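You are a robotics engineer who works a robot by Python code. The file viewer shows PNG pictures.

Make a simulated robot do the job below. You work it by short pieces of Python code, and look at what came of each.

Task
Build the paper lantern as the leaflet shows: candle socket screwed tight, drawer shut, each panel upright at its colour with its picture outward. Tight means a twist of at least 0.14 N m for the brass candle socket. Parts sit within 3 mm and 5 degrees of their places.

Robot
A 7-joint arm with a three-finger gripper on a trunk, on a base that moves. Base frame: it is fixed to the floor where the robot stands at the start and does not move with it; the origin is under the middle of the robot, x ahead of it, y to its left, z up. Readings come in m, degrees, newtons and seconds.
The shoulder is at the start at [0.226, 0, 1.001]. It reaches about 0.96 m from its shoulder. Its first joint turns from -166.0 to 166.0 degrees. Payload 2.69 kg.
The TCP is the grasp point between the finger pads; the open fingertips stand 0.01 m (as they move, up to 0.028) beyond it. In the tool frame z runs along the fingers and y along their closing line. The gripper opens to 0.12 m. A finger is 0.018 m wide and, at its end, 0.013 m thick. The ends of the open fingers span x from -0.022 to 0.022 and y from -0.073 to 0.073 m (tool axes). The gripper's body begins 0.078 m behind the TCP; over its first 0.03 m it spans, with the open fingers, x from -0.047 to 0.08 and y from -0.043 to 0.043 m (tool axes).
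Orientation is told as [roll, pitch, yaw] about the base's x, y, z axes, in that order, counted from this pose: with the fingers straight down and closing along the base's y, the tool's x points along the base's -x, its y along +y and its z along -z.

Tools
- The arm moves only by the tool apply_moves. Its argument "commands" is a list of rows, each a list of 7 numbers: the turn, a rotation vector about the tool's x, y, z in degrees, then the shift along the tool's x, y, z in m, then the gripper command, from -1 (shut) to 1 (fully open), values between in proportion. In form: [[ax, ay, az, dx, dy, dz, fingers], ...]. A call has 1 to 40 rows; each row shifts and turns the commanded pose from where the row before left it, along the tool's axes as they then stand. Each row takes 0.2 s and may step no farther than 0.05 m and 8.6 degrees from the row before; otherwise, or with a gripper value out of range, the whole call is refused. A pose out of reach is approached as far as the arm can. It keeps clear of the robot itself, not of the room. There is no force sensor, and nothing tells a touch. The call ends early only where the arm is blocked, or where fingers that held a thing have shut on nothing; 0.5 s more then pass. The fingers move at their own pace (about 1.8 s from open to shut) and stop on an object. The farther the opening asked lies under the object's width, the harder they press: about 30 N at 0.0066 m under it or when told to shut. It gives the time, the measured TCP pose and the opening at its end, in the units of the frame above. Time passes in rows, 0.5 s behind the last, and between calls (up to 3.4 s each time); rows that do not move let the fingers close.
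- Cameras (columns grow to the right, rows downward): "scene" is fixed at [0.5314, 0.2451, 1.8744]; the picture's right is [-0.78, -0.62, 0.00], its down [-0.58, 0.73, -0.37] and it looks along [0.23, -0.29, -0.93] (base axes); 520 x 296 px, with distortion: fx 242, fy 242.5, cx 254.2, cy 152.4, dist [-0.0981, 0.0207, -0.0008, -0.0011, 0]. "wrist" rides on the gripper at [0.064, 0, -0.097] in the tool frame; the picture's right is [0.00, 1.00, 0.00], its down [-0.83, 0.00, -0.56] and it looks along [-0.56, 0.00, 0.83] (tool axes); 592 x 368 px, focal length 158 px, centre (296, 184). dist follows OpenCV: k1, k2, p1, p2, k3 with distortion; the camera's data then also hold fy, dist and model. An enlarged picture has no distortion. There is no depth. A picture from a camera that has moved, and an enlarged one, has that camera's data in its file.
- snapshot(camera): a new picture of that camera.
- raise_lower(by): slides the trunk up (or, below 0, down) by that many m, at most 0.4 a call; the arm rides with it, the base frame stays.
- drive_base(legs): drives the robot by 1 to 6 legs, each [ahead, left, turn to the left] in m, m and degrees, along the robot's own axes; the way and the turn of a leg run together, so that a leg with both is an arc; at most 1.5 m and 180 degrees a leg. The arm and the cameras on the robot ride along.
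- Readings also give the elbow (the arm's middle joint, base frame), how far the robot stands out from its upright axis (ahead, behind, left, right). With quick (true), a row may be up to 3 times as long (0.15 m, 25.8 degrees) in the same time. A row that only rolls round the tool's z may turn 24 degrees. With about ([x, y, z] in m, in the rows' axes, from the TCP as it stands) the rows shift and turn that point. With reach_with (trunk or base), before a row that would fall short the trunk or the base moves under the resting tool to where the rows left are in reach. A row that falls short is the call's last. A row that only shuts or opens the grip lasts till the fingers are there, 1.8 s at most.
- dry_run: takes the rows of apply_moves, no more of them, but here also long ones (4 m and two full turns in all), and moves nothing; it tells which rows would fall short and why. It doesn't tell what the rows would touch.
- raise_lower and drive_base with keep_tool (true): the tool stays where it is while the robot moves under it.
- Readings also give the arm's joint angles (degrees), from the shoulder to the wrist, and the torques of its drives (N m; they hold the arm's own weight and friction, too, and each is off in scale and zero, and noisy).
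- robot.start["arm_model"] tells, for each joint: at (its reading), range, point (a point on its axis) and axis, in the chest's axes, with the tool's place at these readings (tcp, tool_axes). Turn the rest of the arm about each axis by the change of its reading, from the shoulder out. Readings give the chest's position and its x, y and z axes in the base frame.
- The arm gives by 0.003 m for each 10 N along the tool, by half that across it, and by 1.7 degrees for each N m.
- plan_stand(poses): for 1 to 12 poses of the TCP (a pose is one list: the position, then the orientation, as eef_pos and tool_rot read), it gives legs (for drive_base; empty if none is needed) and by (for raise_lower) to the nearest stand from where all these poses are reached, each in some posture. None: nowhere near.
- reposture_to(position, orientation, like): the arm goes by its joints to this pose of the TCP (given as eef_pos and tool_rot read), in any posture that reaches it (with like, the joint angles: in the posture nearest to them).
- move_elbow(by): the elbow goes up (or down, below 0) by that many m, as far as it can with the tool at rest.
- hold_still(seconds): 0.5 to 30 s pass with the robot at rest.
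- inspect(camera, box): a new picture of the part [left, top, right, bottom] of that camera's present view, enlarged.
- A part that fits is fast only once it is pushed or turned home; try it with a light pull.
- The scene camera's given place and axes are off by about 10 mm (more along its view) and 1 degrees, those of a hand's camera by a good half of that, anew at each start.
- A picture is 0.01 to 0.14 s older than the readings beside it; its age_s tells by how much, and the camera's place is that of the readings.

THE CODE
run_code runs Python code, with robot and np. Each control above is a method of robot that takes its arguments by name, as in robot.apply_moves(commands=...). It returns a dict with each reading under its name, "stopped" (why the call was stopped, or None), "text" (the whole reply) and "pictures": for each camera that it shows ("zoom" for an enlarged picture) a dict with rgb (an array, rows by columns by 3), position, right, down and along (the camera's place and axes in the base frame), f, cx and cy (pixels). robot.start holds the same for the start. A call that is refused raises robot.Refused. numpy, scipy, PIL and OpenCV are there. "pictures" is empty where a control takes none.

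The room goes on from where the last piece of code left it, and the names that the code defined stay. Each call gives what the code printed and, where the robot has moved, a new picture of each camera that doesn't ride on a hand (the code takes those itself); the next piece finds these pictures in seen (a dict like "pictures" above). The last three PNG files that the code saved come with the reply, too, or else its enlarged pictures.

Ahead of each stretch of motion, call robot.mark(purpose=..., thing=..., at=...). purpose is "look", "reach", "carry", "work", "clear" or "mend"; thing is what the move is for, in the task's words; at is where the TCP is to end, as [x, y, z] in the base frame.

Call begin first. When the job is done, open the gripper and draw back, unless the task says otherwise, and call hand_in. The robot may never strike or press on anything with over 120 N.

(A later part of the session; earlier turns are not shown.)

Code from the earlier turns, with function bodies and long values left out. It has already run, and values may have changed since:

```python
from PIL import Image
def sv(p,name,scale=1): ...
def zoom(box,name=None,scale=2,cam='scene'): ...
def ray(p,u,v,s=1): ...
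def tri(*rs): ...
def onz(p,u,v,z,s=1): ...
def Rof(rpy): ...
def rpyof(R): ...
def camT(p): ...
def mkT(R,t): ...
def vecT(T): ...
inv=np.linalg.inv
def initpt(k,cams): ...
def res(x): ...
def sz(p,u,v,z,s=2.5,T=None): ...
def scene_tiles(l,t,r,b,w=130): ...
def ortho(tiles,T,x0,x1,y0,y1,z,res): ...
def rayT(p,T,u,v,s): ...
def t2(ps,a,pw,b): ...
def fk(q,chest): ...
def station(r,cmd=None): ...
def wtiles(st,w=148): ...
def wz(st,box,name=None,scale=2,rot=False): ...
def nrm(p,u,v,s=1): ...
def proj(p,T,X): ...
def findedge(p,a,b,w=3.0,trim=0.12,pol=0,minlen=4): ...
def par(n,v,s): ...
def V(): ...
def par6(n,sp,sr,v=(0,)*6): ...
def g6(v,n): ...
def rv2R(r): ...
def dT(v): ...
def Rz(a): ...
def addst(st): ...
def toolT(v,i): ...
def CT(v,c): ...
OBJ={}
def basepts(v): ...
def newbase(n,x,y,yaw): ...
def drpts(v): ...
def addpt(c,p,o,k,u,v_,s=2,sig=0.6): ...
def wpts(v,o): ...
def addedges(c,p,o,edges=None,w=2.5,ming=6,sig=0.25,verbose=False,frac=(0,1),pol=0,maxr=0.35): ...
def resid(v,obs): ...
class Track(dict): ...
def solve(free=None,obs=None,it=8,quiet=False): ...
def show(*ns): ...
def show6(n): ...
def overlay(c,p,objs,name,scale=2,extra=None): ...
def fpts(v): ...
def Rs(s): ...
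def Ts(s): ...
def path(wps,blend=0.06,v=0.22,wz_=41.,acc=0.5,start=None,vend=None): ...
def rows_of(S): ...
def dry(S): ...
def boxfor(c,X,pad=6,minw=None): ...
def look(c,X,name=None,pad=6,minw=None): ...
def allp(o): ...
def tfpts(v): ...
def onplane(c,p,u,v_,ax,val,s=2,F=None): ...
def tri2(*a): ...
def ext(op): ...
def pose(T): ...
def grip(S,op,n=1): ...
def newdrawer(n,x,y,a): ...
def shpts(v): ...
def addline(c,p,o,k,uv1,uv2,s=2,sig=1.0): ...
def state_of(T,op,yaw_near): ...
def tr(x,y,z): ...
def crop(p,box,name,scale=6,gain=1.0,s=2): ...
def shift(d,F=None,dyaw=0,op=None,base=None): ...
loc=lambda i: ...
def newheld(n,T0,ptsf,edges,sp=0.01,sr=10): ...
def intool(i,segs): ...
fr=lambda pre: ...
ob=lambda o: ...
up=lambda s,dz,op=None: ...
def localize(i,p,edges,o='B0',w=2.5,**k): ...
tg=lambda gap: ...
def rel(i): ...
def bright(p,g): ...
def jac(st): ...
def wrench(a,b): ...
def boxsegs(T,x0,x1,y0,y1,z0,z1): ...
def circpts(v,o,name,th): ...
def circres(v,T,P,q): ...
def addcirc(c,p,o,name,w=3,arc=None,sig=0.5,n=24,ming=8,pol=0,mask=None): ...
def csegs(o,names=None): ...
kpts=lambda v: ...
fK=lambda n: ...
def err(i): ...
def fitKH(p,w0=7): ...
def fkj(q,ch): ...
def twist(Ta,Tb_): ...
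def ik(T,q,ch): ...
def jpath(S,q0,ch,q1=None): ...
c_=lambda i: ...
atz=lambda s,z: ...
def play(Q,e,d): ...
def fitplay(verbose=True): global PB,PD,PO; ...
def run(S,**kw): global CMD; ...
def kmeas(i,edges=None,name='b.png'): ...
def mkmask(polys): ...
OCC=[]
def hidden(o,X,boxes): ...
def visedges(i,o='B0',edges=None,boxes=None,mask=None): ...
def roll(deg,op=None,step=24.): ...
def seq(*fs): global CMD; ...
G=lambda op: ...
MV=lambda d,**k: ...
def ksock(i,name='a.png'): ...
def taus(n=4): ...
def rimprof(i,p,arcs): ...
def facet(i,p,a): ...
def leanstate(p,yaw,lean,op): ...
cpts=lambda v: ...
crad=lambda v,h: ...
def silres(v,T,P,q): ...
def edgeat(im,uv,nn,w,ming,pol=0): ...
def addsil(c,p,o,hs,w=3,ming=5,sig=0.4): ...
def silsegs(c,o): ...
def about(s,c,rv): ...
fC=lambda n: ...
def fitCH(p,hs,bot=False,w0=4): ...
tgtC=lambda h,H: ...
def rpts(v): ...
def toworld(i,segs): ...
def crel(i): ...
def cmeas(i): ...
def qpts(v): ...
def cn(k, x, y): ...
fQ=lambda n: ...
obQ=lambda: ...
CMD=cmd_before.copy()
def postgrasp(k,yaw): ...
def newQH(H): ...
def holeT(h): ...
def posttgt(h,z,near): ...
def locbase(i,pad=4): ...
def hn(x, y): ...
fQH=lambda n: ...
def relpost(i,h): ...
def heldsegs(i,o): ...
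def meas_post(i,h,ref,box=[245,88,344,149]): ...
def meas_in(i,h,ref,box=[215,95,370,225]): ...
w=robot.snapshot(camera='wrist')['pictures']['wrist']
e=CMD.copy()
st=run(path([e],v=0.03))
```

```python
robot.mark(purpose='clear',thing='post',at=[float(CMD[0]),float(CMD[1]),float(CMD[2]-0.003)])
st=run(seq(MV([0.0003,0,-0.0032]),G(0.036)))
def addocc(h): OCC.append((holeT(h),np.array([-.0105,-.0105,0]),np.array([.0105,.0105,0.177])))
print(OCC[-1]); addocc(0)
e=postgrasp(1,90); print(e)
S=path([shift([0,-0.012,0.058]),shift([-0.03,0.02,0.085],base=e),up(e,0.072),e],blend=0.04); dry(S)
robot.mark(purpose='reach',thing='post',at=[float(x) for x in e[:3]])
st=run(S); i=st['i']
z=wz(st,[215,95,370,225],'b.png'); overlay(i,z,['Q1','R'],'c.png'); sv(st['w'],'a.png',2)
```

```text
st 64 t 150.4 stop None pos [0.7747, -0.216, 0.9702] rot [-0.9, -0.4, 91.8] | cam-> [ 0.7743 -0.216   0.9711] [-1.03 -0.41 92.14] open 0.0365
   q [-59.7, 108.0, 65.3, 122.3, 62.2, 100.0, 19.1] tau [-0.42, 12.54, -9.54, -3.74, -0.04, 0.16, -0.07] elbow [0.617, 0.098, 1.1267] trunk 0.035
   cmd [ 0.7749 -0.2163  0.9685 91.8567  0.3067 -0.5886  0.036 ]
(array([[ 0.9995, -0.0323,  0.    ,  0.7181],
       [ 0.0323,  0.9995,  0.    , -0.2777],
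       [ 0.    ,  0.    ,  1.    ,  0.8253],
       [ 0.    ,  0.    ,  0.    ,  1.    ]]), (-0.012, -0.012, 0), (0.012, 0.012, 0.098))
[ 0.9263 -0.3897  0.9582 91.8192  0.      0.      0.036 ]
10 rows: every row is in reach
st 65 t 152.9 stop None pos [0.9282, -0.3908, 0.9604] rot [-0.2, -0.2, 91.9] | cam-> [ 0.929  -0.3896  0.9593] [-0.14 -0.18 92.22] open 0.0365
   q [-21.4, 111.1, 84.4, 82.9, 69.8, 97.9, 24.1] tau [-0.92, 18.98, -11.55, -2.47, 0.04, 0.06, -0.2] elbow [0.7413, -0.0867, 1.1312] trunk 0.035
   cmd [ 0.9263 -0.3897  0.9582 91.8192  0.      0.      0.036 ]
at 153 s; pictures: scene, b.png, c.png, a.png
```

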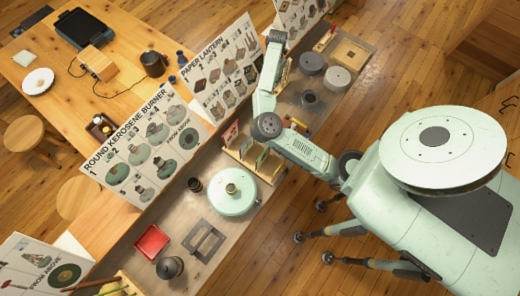

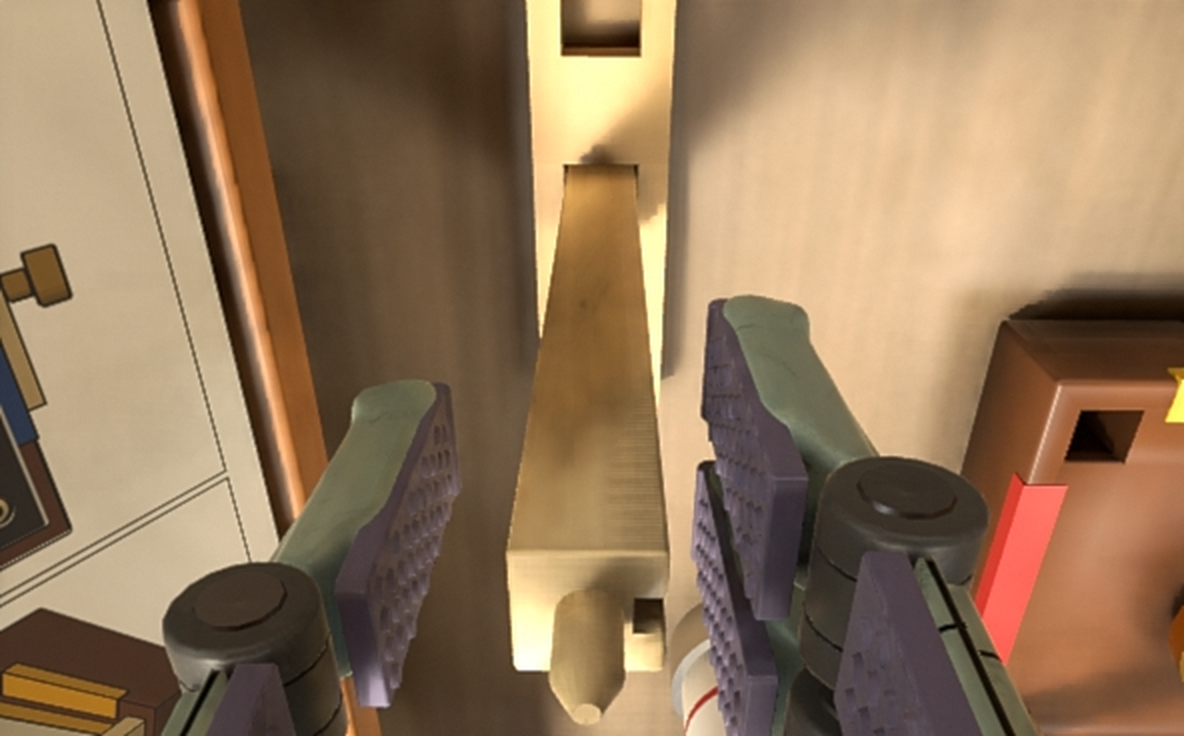

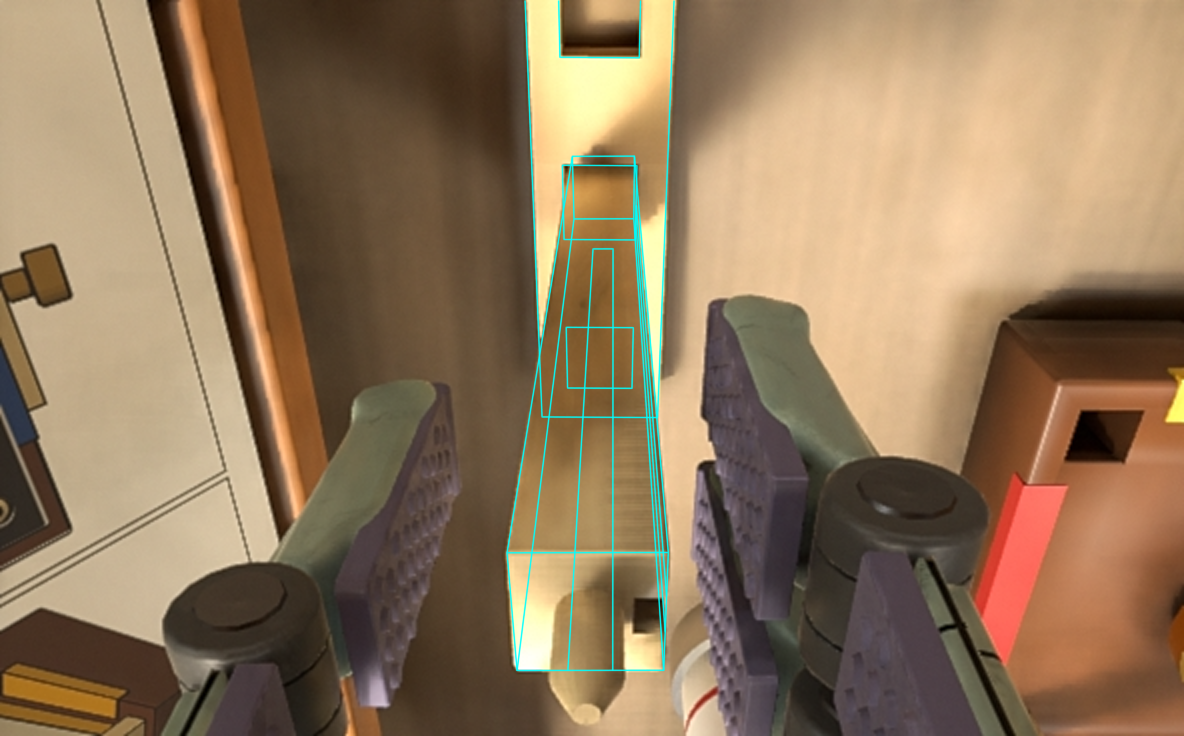

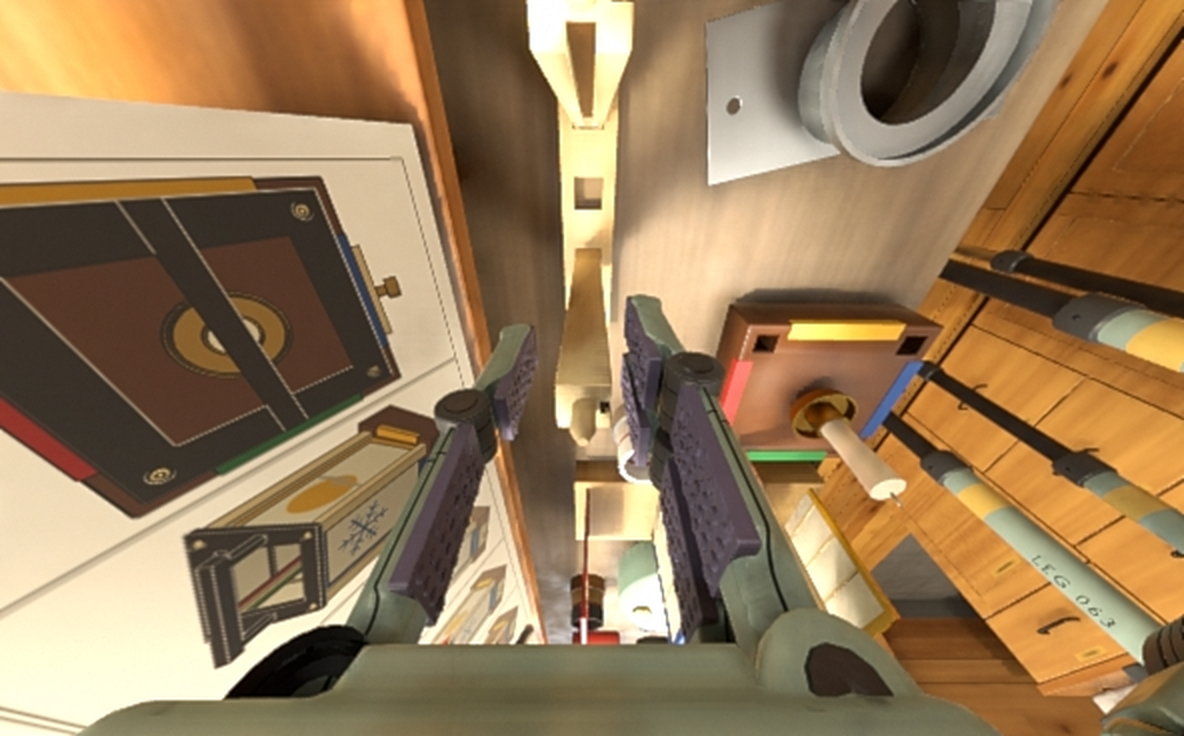

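```python
zp65=zoom([215,115,302,190],'a.png',2)
st=run(seq(MV([-0.0018,0,0],op=0.030),G(0.010))); i=st['i']
z=wz(st,[215,95,370,225],'b.png')
H=inv(toolT(V(),i))@OBJ['Q1'][0](V()); print(H)
newQH(H); overlay('T',z,['QH'],'c.png')
print({k:np.round(p*1000,1) for k,p in wpts(V(),'QH').items() if k[0] in 'tb'})
```

```text
st 66 t 153.8 stop None pos [0.927, -0.3899, 0.9592] rot [-0.3, -0.2, 91.9] | cam-> [ 0.9255 -0.3893  0.9581] [-0.16 -0.26 92.14] open 0.0181
   q [-21.7, 111.1, 84.2, 83.7, 69.7, 97.8, 23.7] tau [-0.34, 18.86, -11.43, -2.99, -0.03, 0.15, -0.15] elbow [0.7427, -0.0851, 1.1344] trunk 0.035
   cmd [ 0.9245 -0.3897  0.9582 91.8192  0.      0.      0.01  ]
[[-1.      0.0094 -0.0027  0.    ]
 [ 0.0094  0.9999 -0.0075 -0.0001]
 [ 0.0026 -0.0075 -1.     -0.0134]
 [ 0.      0.      0.      1.    ]]
{'tip': array([  0. ,   0. , -28.8]), 'top': array([  0. ,   0. , -13.4]), 't--': array([  8.8,  -8.8, -13.4]), 'b--': array([  8.8,  -8.8, 174.7]), 't-+': array([  8.8,   8.8, -13.4]), 'b-+': array([  8.8,   8.8, 174.7]), 't+-': array([ -8.8,  -8.8, -13.4]), 'b+-': array([ -8.8,  -8.8, 174.7]), 't++': array([ -8.8,   8.8, -13.4]), 'b++': array([ -8.8,   8.8, 174.7])}
at 154 s; pictures: scene, a.png, b.png, c.png
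```

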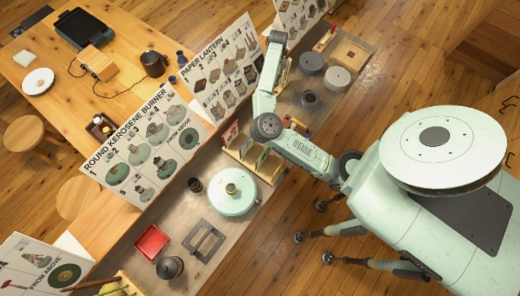

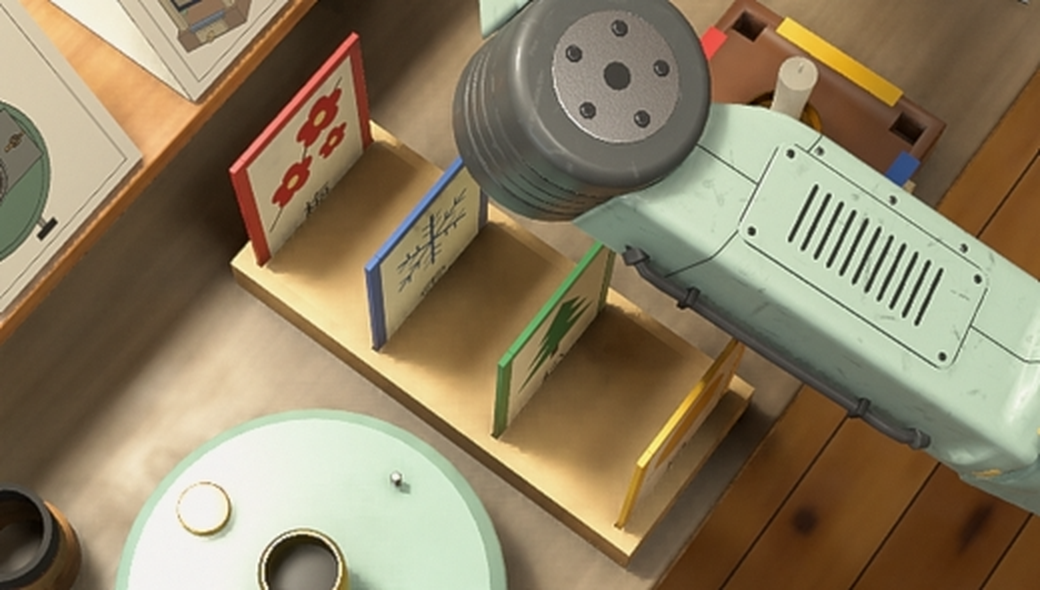

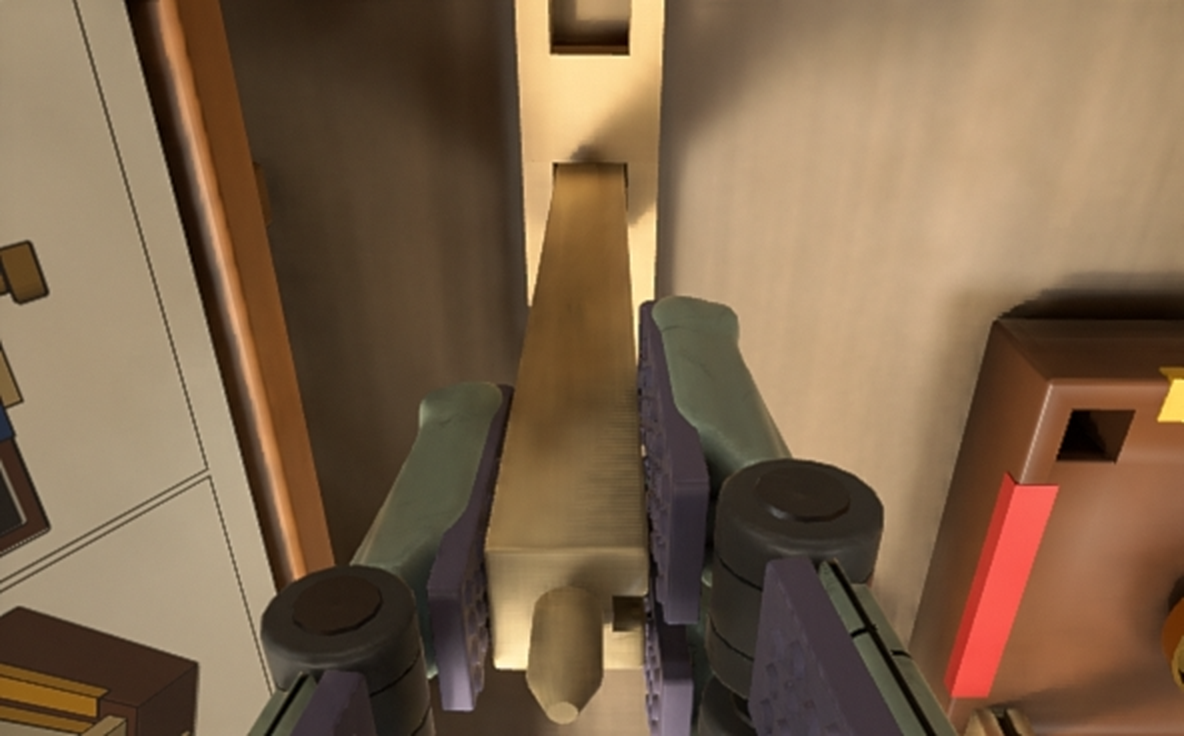

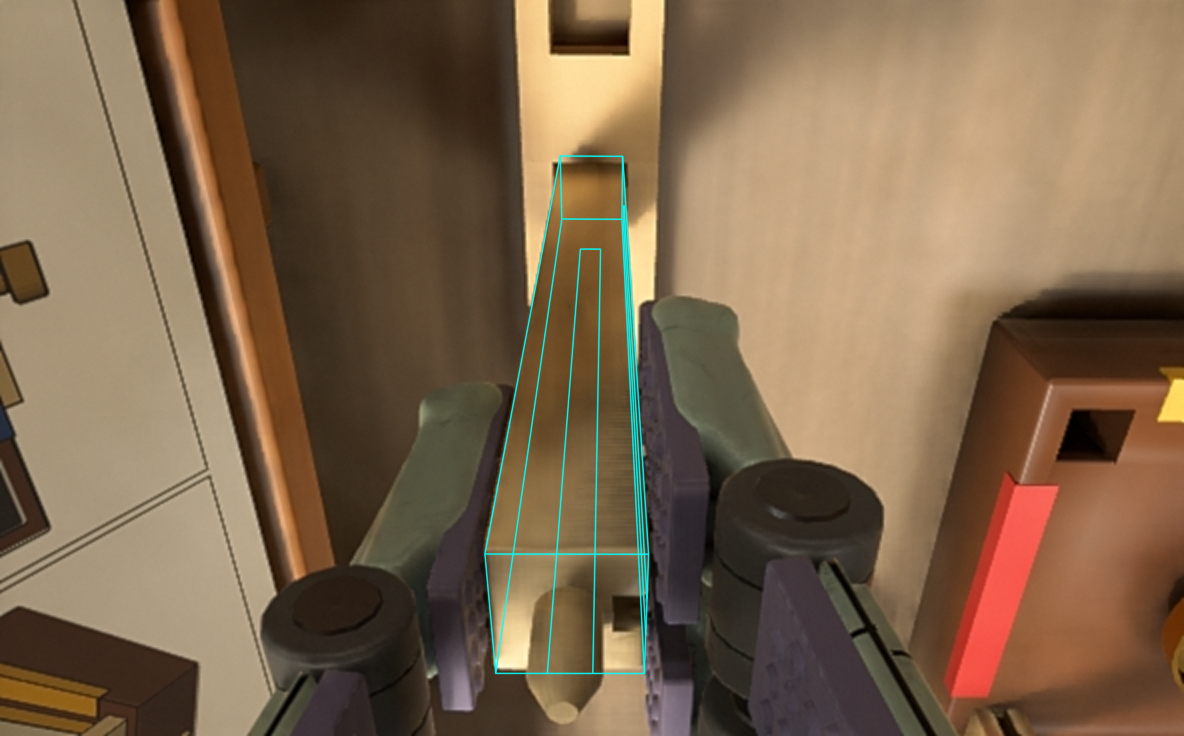

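```python
def faceedges():
    P=wpts(V(),'QH'); ks=[k[1:] for k in P if len(k)==3 and k[0]=='t' and k[1] in '+-' and P[k][0]>0]
    ks.sort(key=lambda k:P['t'+k][1]); a,b=ks
    far=[k[1:] for k in P if len(k)==3 and k[0]=='t' and k[1] in '+-' and P[k][0]<0]
    return [('t'+a,'b'+a,(0.35,1)),('t'+b,'b'+b,(0.35,1)),('b'+a,'b'+b)],[('t'+a,'t'+b)],[('t'+far[0],'t'+far[1])]
eF,eT,eB=faceedges(); print(eF,eT)
addpt('T',z,'QH','tip',565,713)
e=posttgt(3,0.008,92)-np.r_[0.001,0,0.002,0.15,0,0,0]; print(e)
S=path([up(CMD,0.066),up(e,0.016),e],blend=0.03,v=[0.12,0.22,0.08]); dry(S)
robot.mark(purpose='carry',thing='post',at=[float(x) for x in e[:3]])
st=run(S); i=st['i']
p=locbase(i); zw=wz(st,[215,95,370,225],'a.png'); z=wz(st,[245,88,344,149],'b.png'); overlay(i,z,['B0'],'c.png',2,extra=heldsegs(i,'QH'))
```

```text
[('t--', 'b--', (0.35, 1)), ('t-+', 'b-+', (0.35, 1)), ('b--', 'b-+')] [('t--', 't-+')]
[ 0.779  -0.3357  1.0059 91.7006  0.      0.      0.01  ]
8 rows: every row is in reach
st 67 t 155.9 stop None pos [0.7807, -0.3354, 1.0087] rot [-0.2, -0.2, 91.9] | cam-> [ 0.7792 -0.3351  1.0079] [-0.12 -0.26 92.16] open 0.0181
   q [-38.9, 113.1, 66.6, 111.6, 59.6, 101.5, 7.4] tau [-0.83, 13.09, -10.49, -4.3, 0.06, 0.09, -0.12] elbow [0.6911, 0.0027, 1.1562] trunk 0.035
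   cmd [ 0.779  -0.3357  1.0059 91.7006  0.      0.      0.01  ]
rms 0.60 n 28 last step 5.55e-05
edges 14 tool (array([ 0.7797, -0.3356,  1.0079]), array([-0.19, -0.21, 92.02]))
at 156 s; pictures: scene, a.png, b.png, c.png
```

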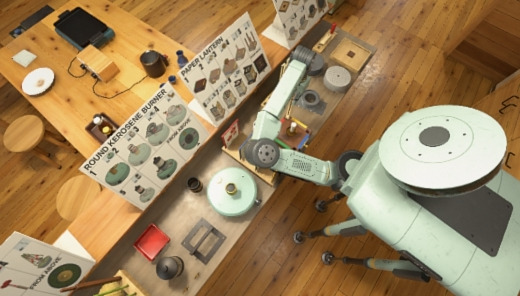

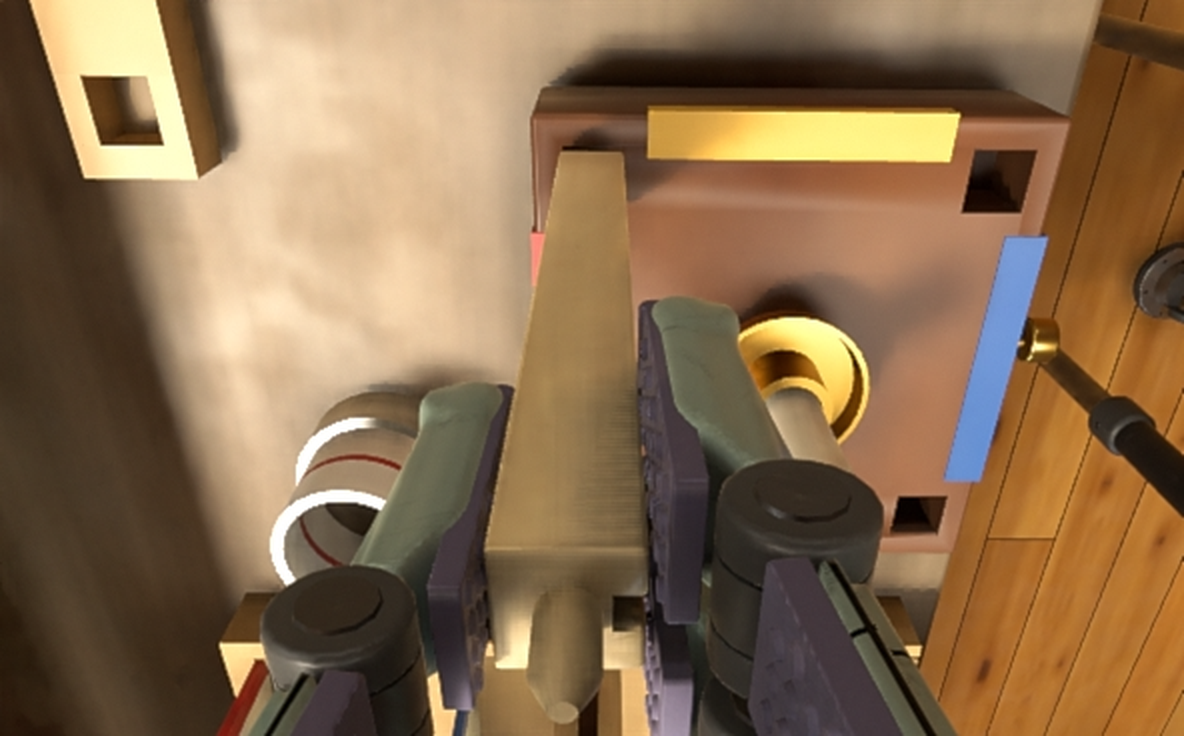

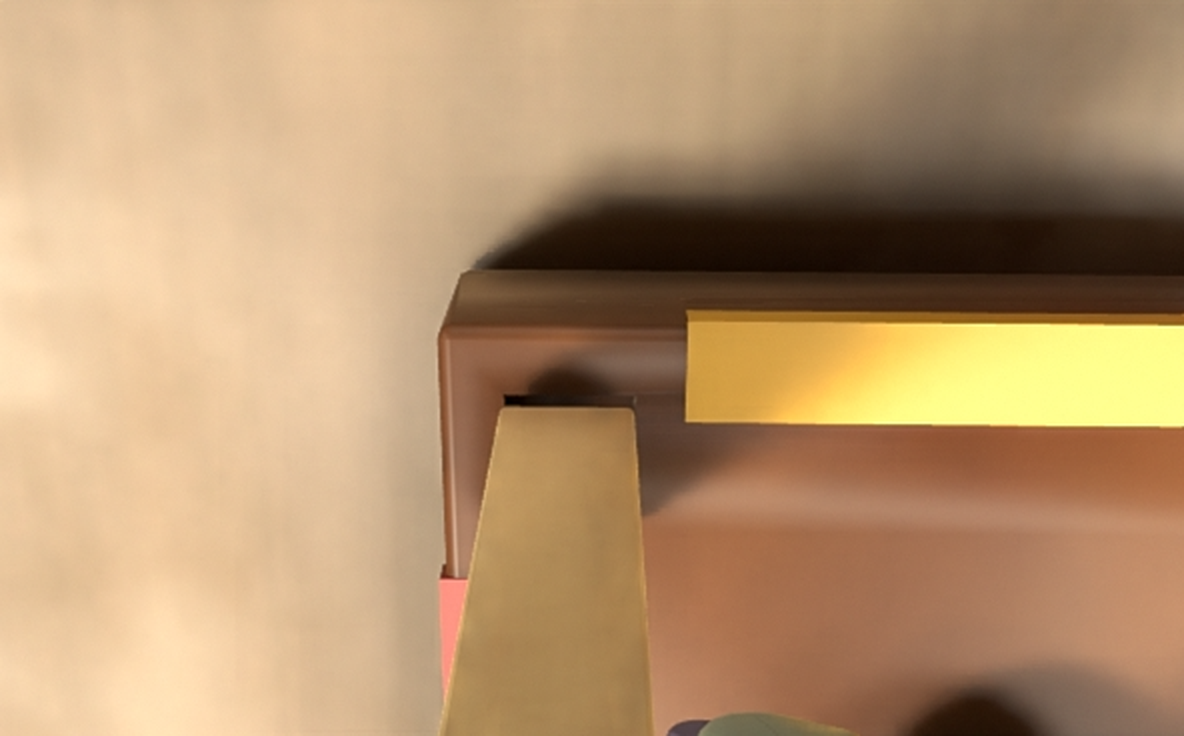

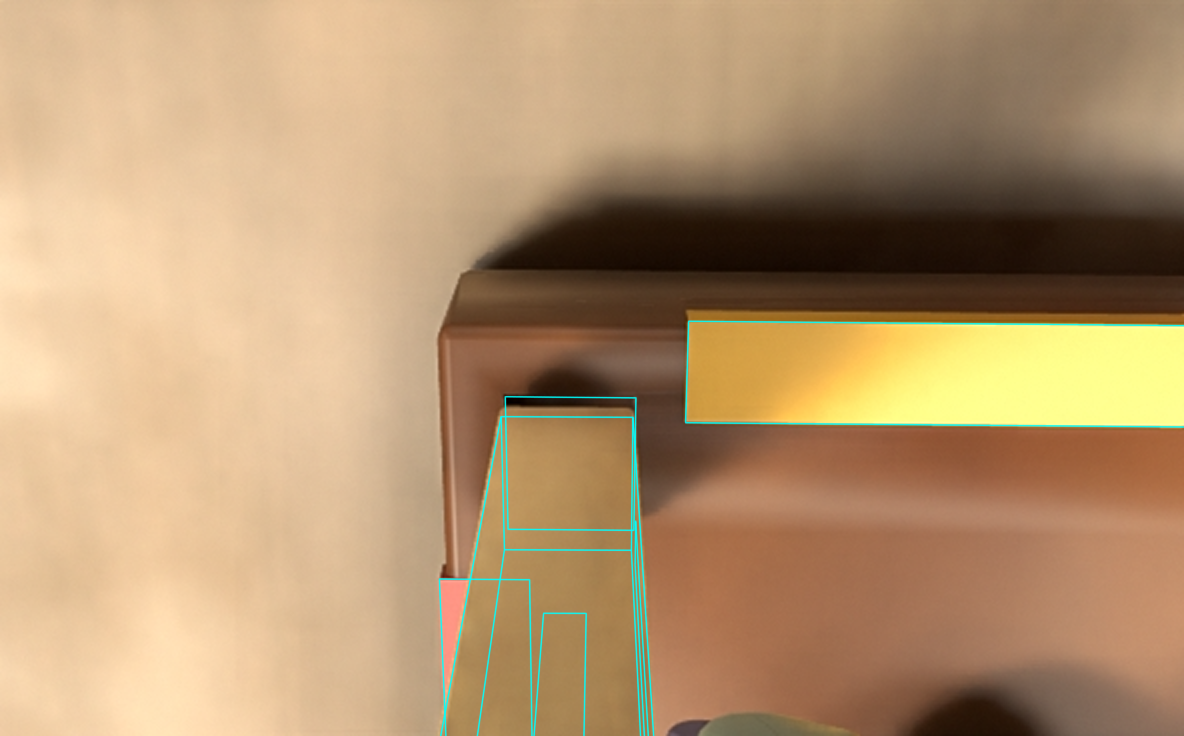

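```python
def fit_post(i,h,z,w=6):
    n=addedges('T',z,'QH',eF,w=w); solve(fQH,ob('QH')); n=addedges('T',z,'QH',eF,w=2); solve(fQH,ob('QH'))
    print(n,'edges; inhand',np.round(g6(V(),'QH_')*np.r_[1e3,1e3,1e3,57.3,57.3,57.3],2)); T=relpost(i,h)
    overlay(i,z,['B0'],'c.png',2,extra=heldsegs(i,'QH')); return T
T=fit_post(67,3,z); overlay(67,zw,['B0'],'b.png',2,extra=heldsegs(67,'QH')); print(err(67))
```

```text
rms 1.26 n 8 last step 0.032
rms 1.22 n 8 last step 0.0352
3 edges; inhand [ 0.21  0.17 -0.92 -0.11  0.39 -0.09]
foot mm [-0.3  -0.44  7.01] top mm [  0.29   0.51 195.02] yaw 0.08
[ 0.0007  0.0001  0.0019  0.3206  0.2145 -0.1783  0.    ]
at 156 s; pictures: c.png, b.png
```

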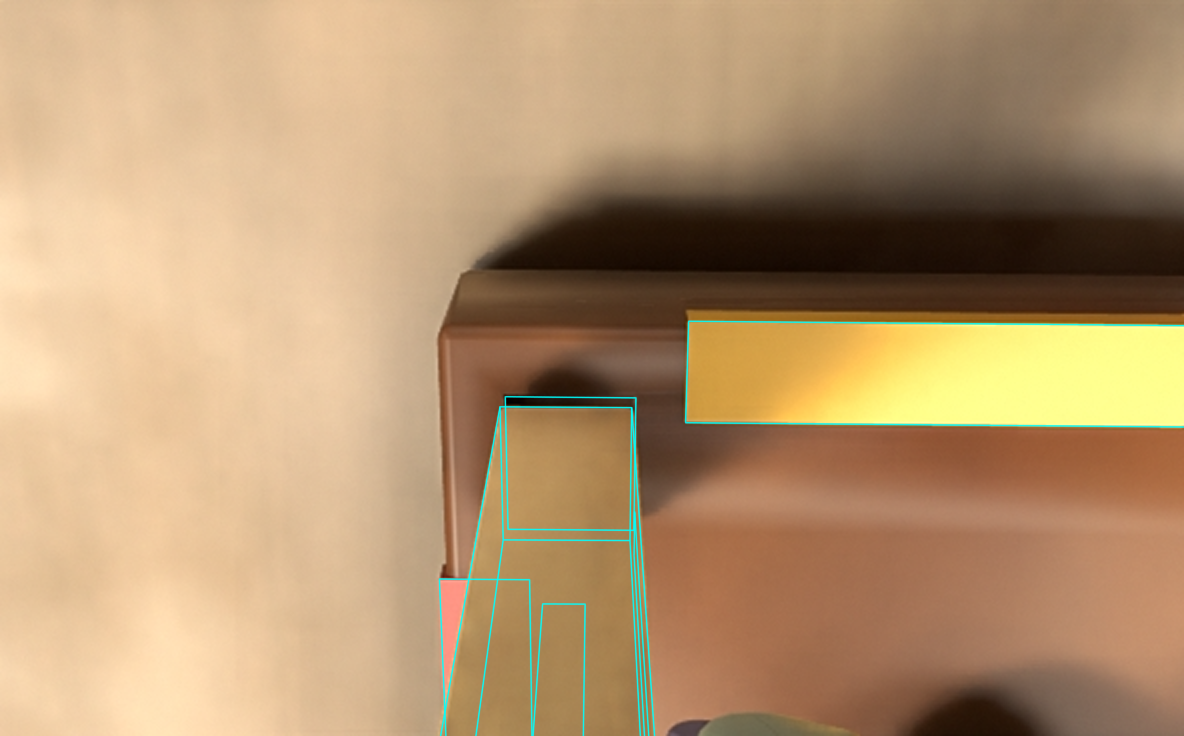

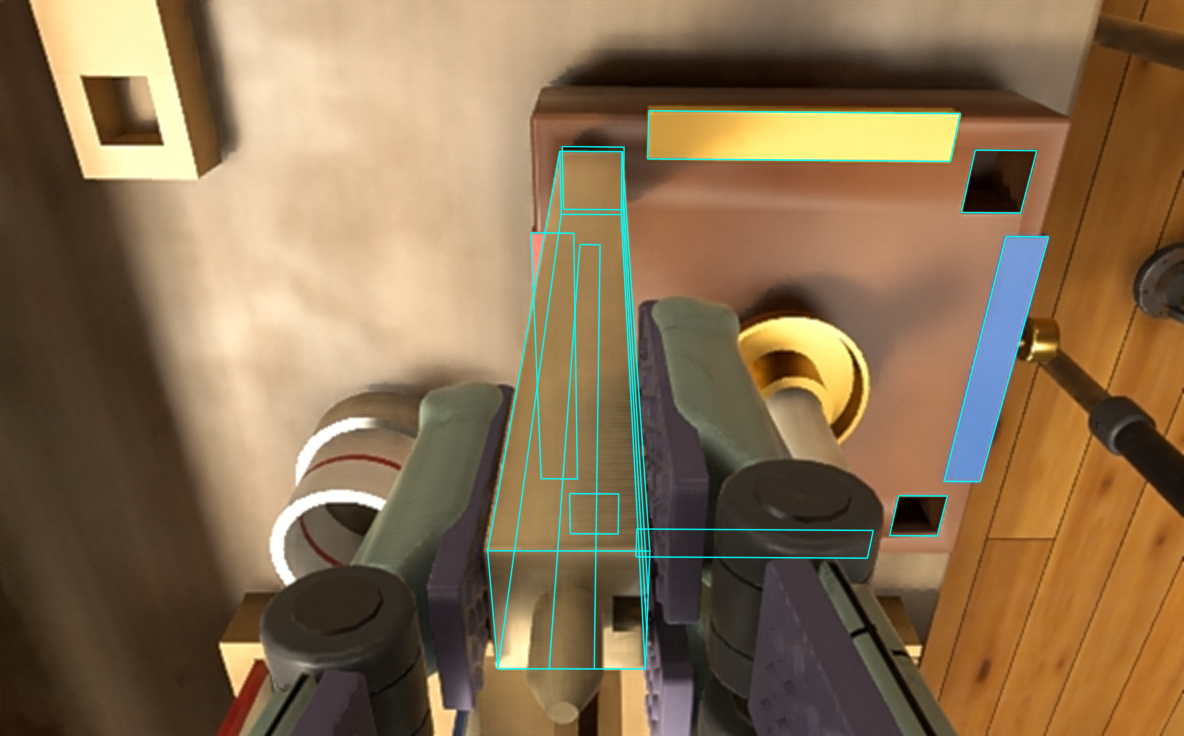

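```python
def footof(T): return (T@np.r_[0,0,-V()['qL'],1])[:3]
def step_post(T,h,zf,v=0.04):
    f=footof(T); yaw=np.degrees(np.arctan2(T[1,0],T[0,0]))
    e=shift([-f[0],-f[1],zf-f[2]],F=holeT(h),dyaw=-yaw if abs(yaw)>0.2 else 0)
    st=run(path([e],v=v)); return st['i']
i=step_post(T,3,0.0015); T=meas_post(i,3,67)
f=footof(T)
if np.abs(f[:2]).max()<0.0004:
    i=step_post(T,3,-0.005); meas_in(i,3,i-1,[245,88,344,149])
```

```text
st 68 t 156.7 stop None pos [0.7797, -0.3361, 1.0028] rot [-0.3, -0.2, 91.9] | cam-> [ 0.7795 -0.3364  1.0013] [-0.07 -0.16 92.17] open 0.0181
   q [-38.9, 112.7, 67.0, 112.2, 60.1, 101.0, 7.2] tau [-1.12, 13.09, -10.5, -3.81, -0.04, 0.15, -0.16] elbow [0.6919, 0.0038, 1.154] trunk 0.035
   cmd [ 0.7785 -0.3354  1.0004 91.7006  0.      0.      0.01  ]
rms 0.51 n 28 last step 2.16e-05
edges 14 tool (array([ 0.7797, -0.336 ,  1.0019]), array([-0.27, -0.26, 91.98]))
rms 1.16 n 8 last step 0.0337
3 edges; inhand [ 0.16  0.17 -0.87 -0.1   0.38 -0.01]
foot mm [-0.55 -0.75  1.1 ] top mm [ -0.17   0.48 189.1 ] yaw 0.12
F [-1.83  1.46 -0.81 -0.3  -0.32  0.04]
at 157 s; pictures: scene, b.png, c.png
```

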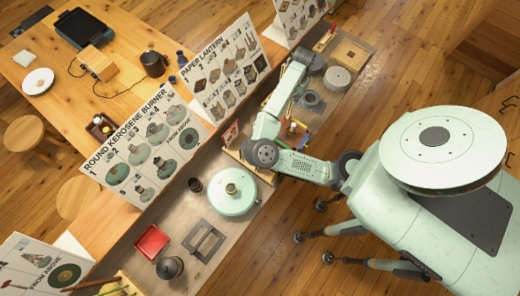

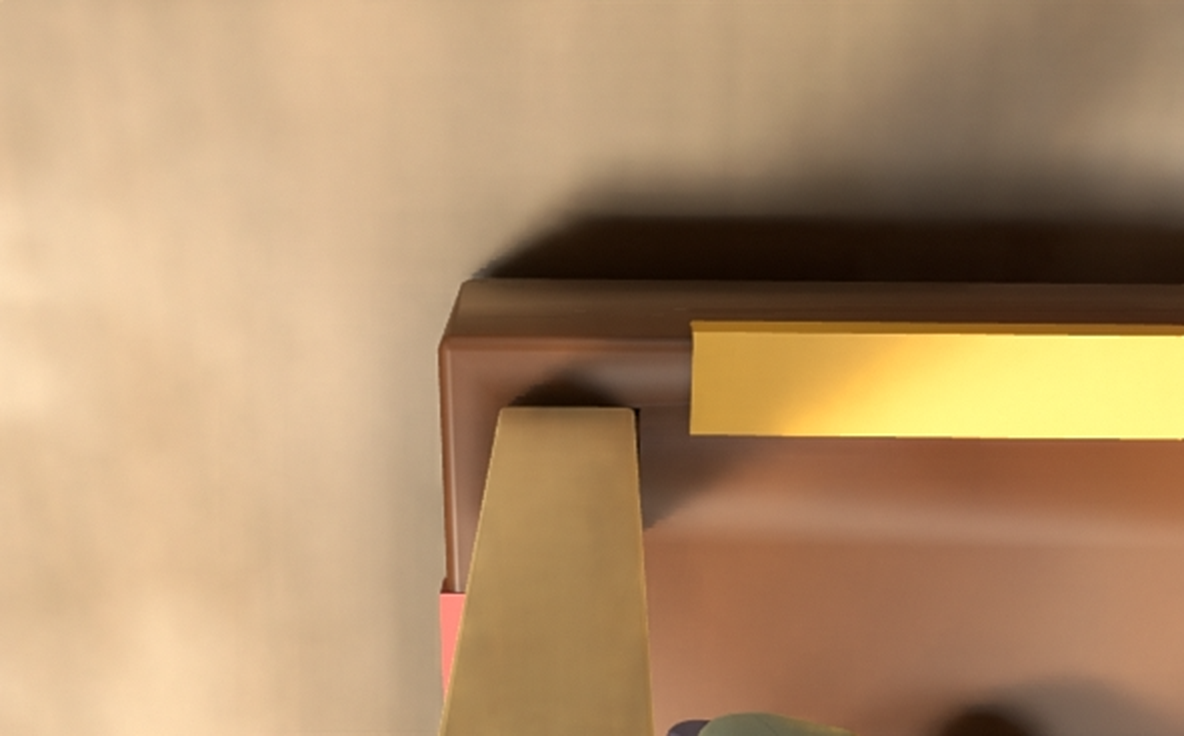

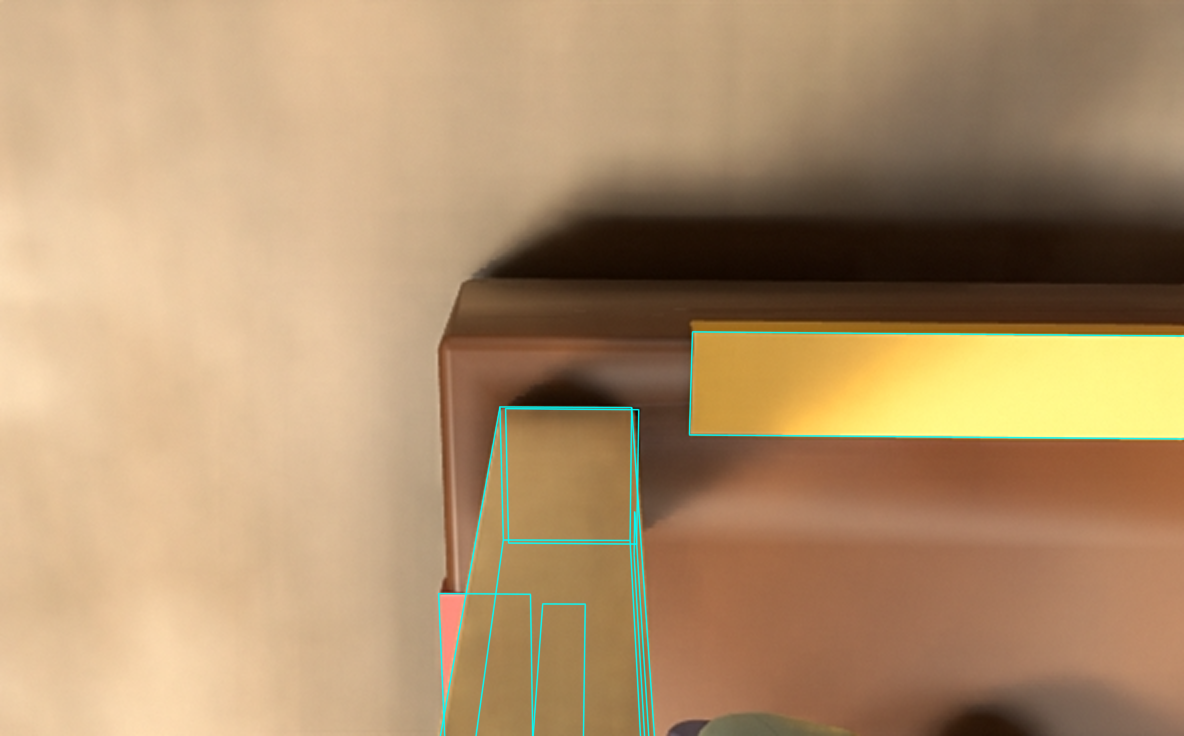

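```python
def enter_post(T,h,zf=-0.003):
    f=footof(T); yaw=np.degrees(np.arctan2(T[1,0],T[0,0]))
    S=seq(MV([-f[0],-f[1],min(0,0.0006-f[2])],F=holeT(h),dyaw=-yaw if abs(yaw)>0.2 else 0),lambda:path([shift([0,0,zf-min(f[2],0.0006)])],v=0.012))
    st=run(S); return st['i']
i=enter_post(T,3); z=meas_in(i,3,i-1,[245,88,344,149])
```

```text
st 69 t 157.5 stop None pos [0.7795, -0.3362, 0.9982] rot [-0.3, -0.1, 92.0] | cam-> [ 0.7786 -0.3349  0.9986] [-0.22 -0.14 92.25] open 0.0181
   q [-39.3, 112.4, 67.1, 112.9, 60.3, 100.6, 7.0] tau [0.01, 13.71, -10.81, -3.54, -0.25, 0.15, -0.14] elbow [0.6928, 0.0083, 1.1537] trunk 0.035
   cmd [ 0.7777 -0.3349  0.9963 91.7006  0.      0.      0.01  ]
rms 0.61 n 26 last step 4.52e-05
edges 13 tool (array([ 0.7786, -0.335 ,  0.9983]), array([-0.24, -0.2 , 92.  ]))
foot mm [ 0.25  0.4  -2.5 ] top mm [  0.84   1.53 185.5 ] yaw 0.14
F [-0.54 -2.89  1.23  0.65  0.08 -0.02] err [ 0.0009 -0.0001  0.002   0.3011  0.2034 -0.2344  0.    ]
at 158 s; pictures: scene, b.png, c.png
```

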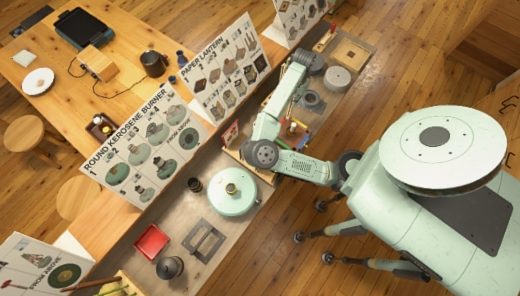

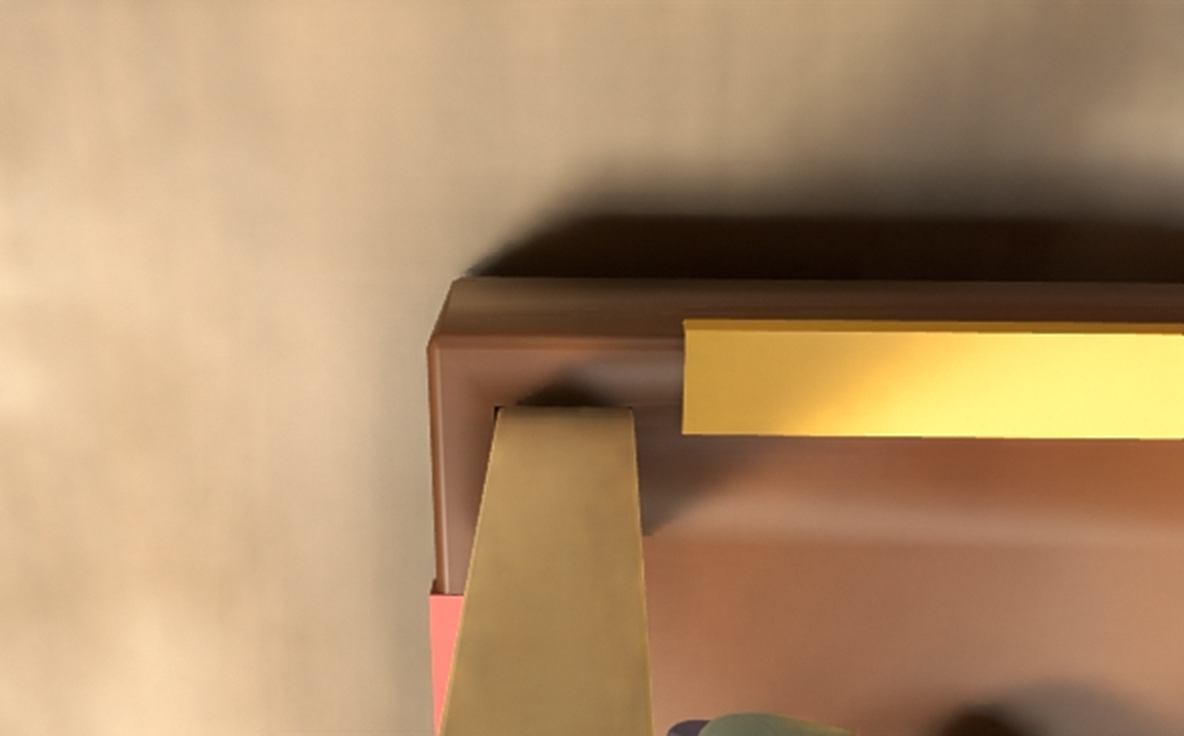

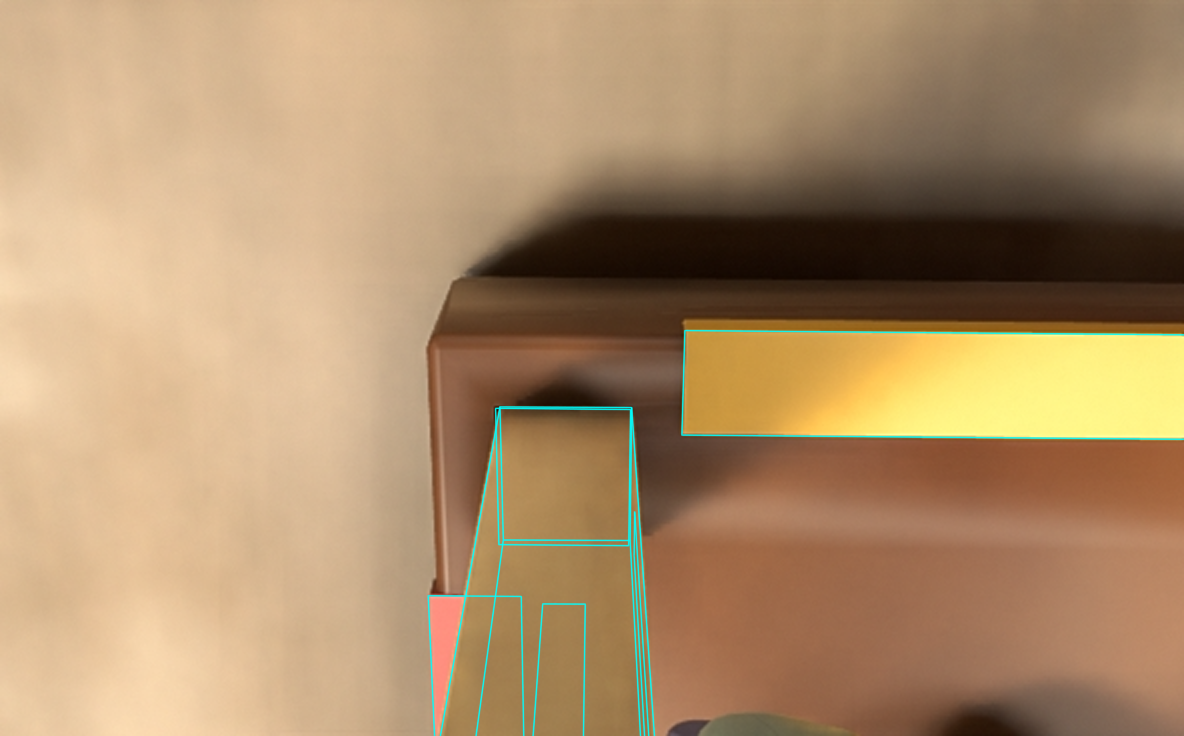

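```python
def home_post(i,h):
    T=inv(holeT(h))@toolT(V(),i)@OBJ['QH'][0](V()); f=footof(T)
    e=shift([-0.8*T[0,3],-0.8*T[1,3],-0.0276-f[2]-0.006],F=holeT(h))
    robot.mark(purpose='work',thing='post',at=[float(x) for x in e[:3]])
    st=run(path([e],v=0.045)); return meas_in(st['i'],h,i)
z=home_post(69,3)
```

```text
st 70 t 158.6 stop None pos [0.7795, -0.3365, 0.9726] rot [-0.2, -0.1, 91.9] | cam-> [ 0.78   -0.3358  0.9733] [-0.02 -0.09 92.19] open 0.0181
   q [-39.3, 110.6, 69.7, 115.1, 62.5, 98.4, 6.5] tau [-0.86, 9.82, -5.83, -0.92, -0.38, 0.11, -0.09] elbow [0.6995, 0.0103, 1.1403] trunk 0.035
   cmd [ 0.779  -0.3355  0.9652 91.7006  0.      0.      0.01  ]
rms 0.56 n 26 last step 6.38e-05
edges 13 tool (array([ 0.7792, -0.3356,  0.973 ]), array([-0.06, -0.21, 91.97]))
foot mm [ -0.33   0.45 -27.78] top mm [  0.22   0.98 160.23] yaw 0.10
F [ -1.17   3.39 -16.41  -0.86  -0.15  -0.05] err [ 0.0002 -0.0001  0.0078  0.2651  0.2093 -0.0497  0.    ]
at 159 s; pictures: scene, b.png, c.png
```

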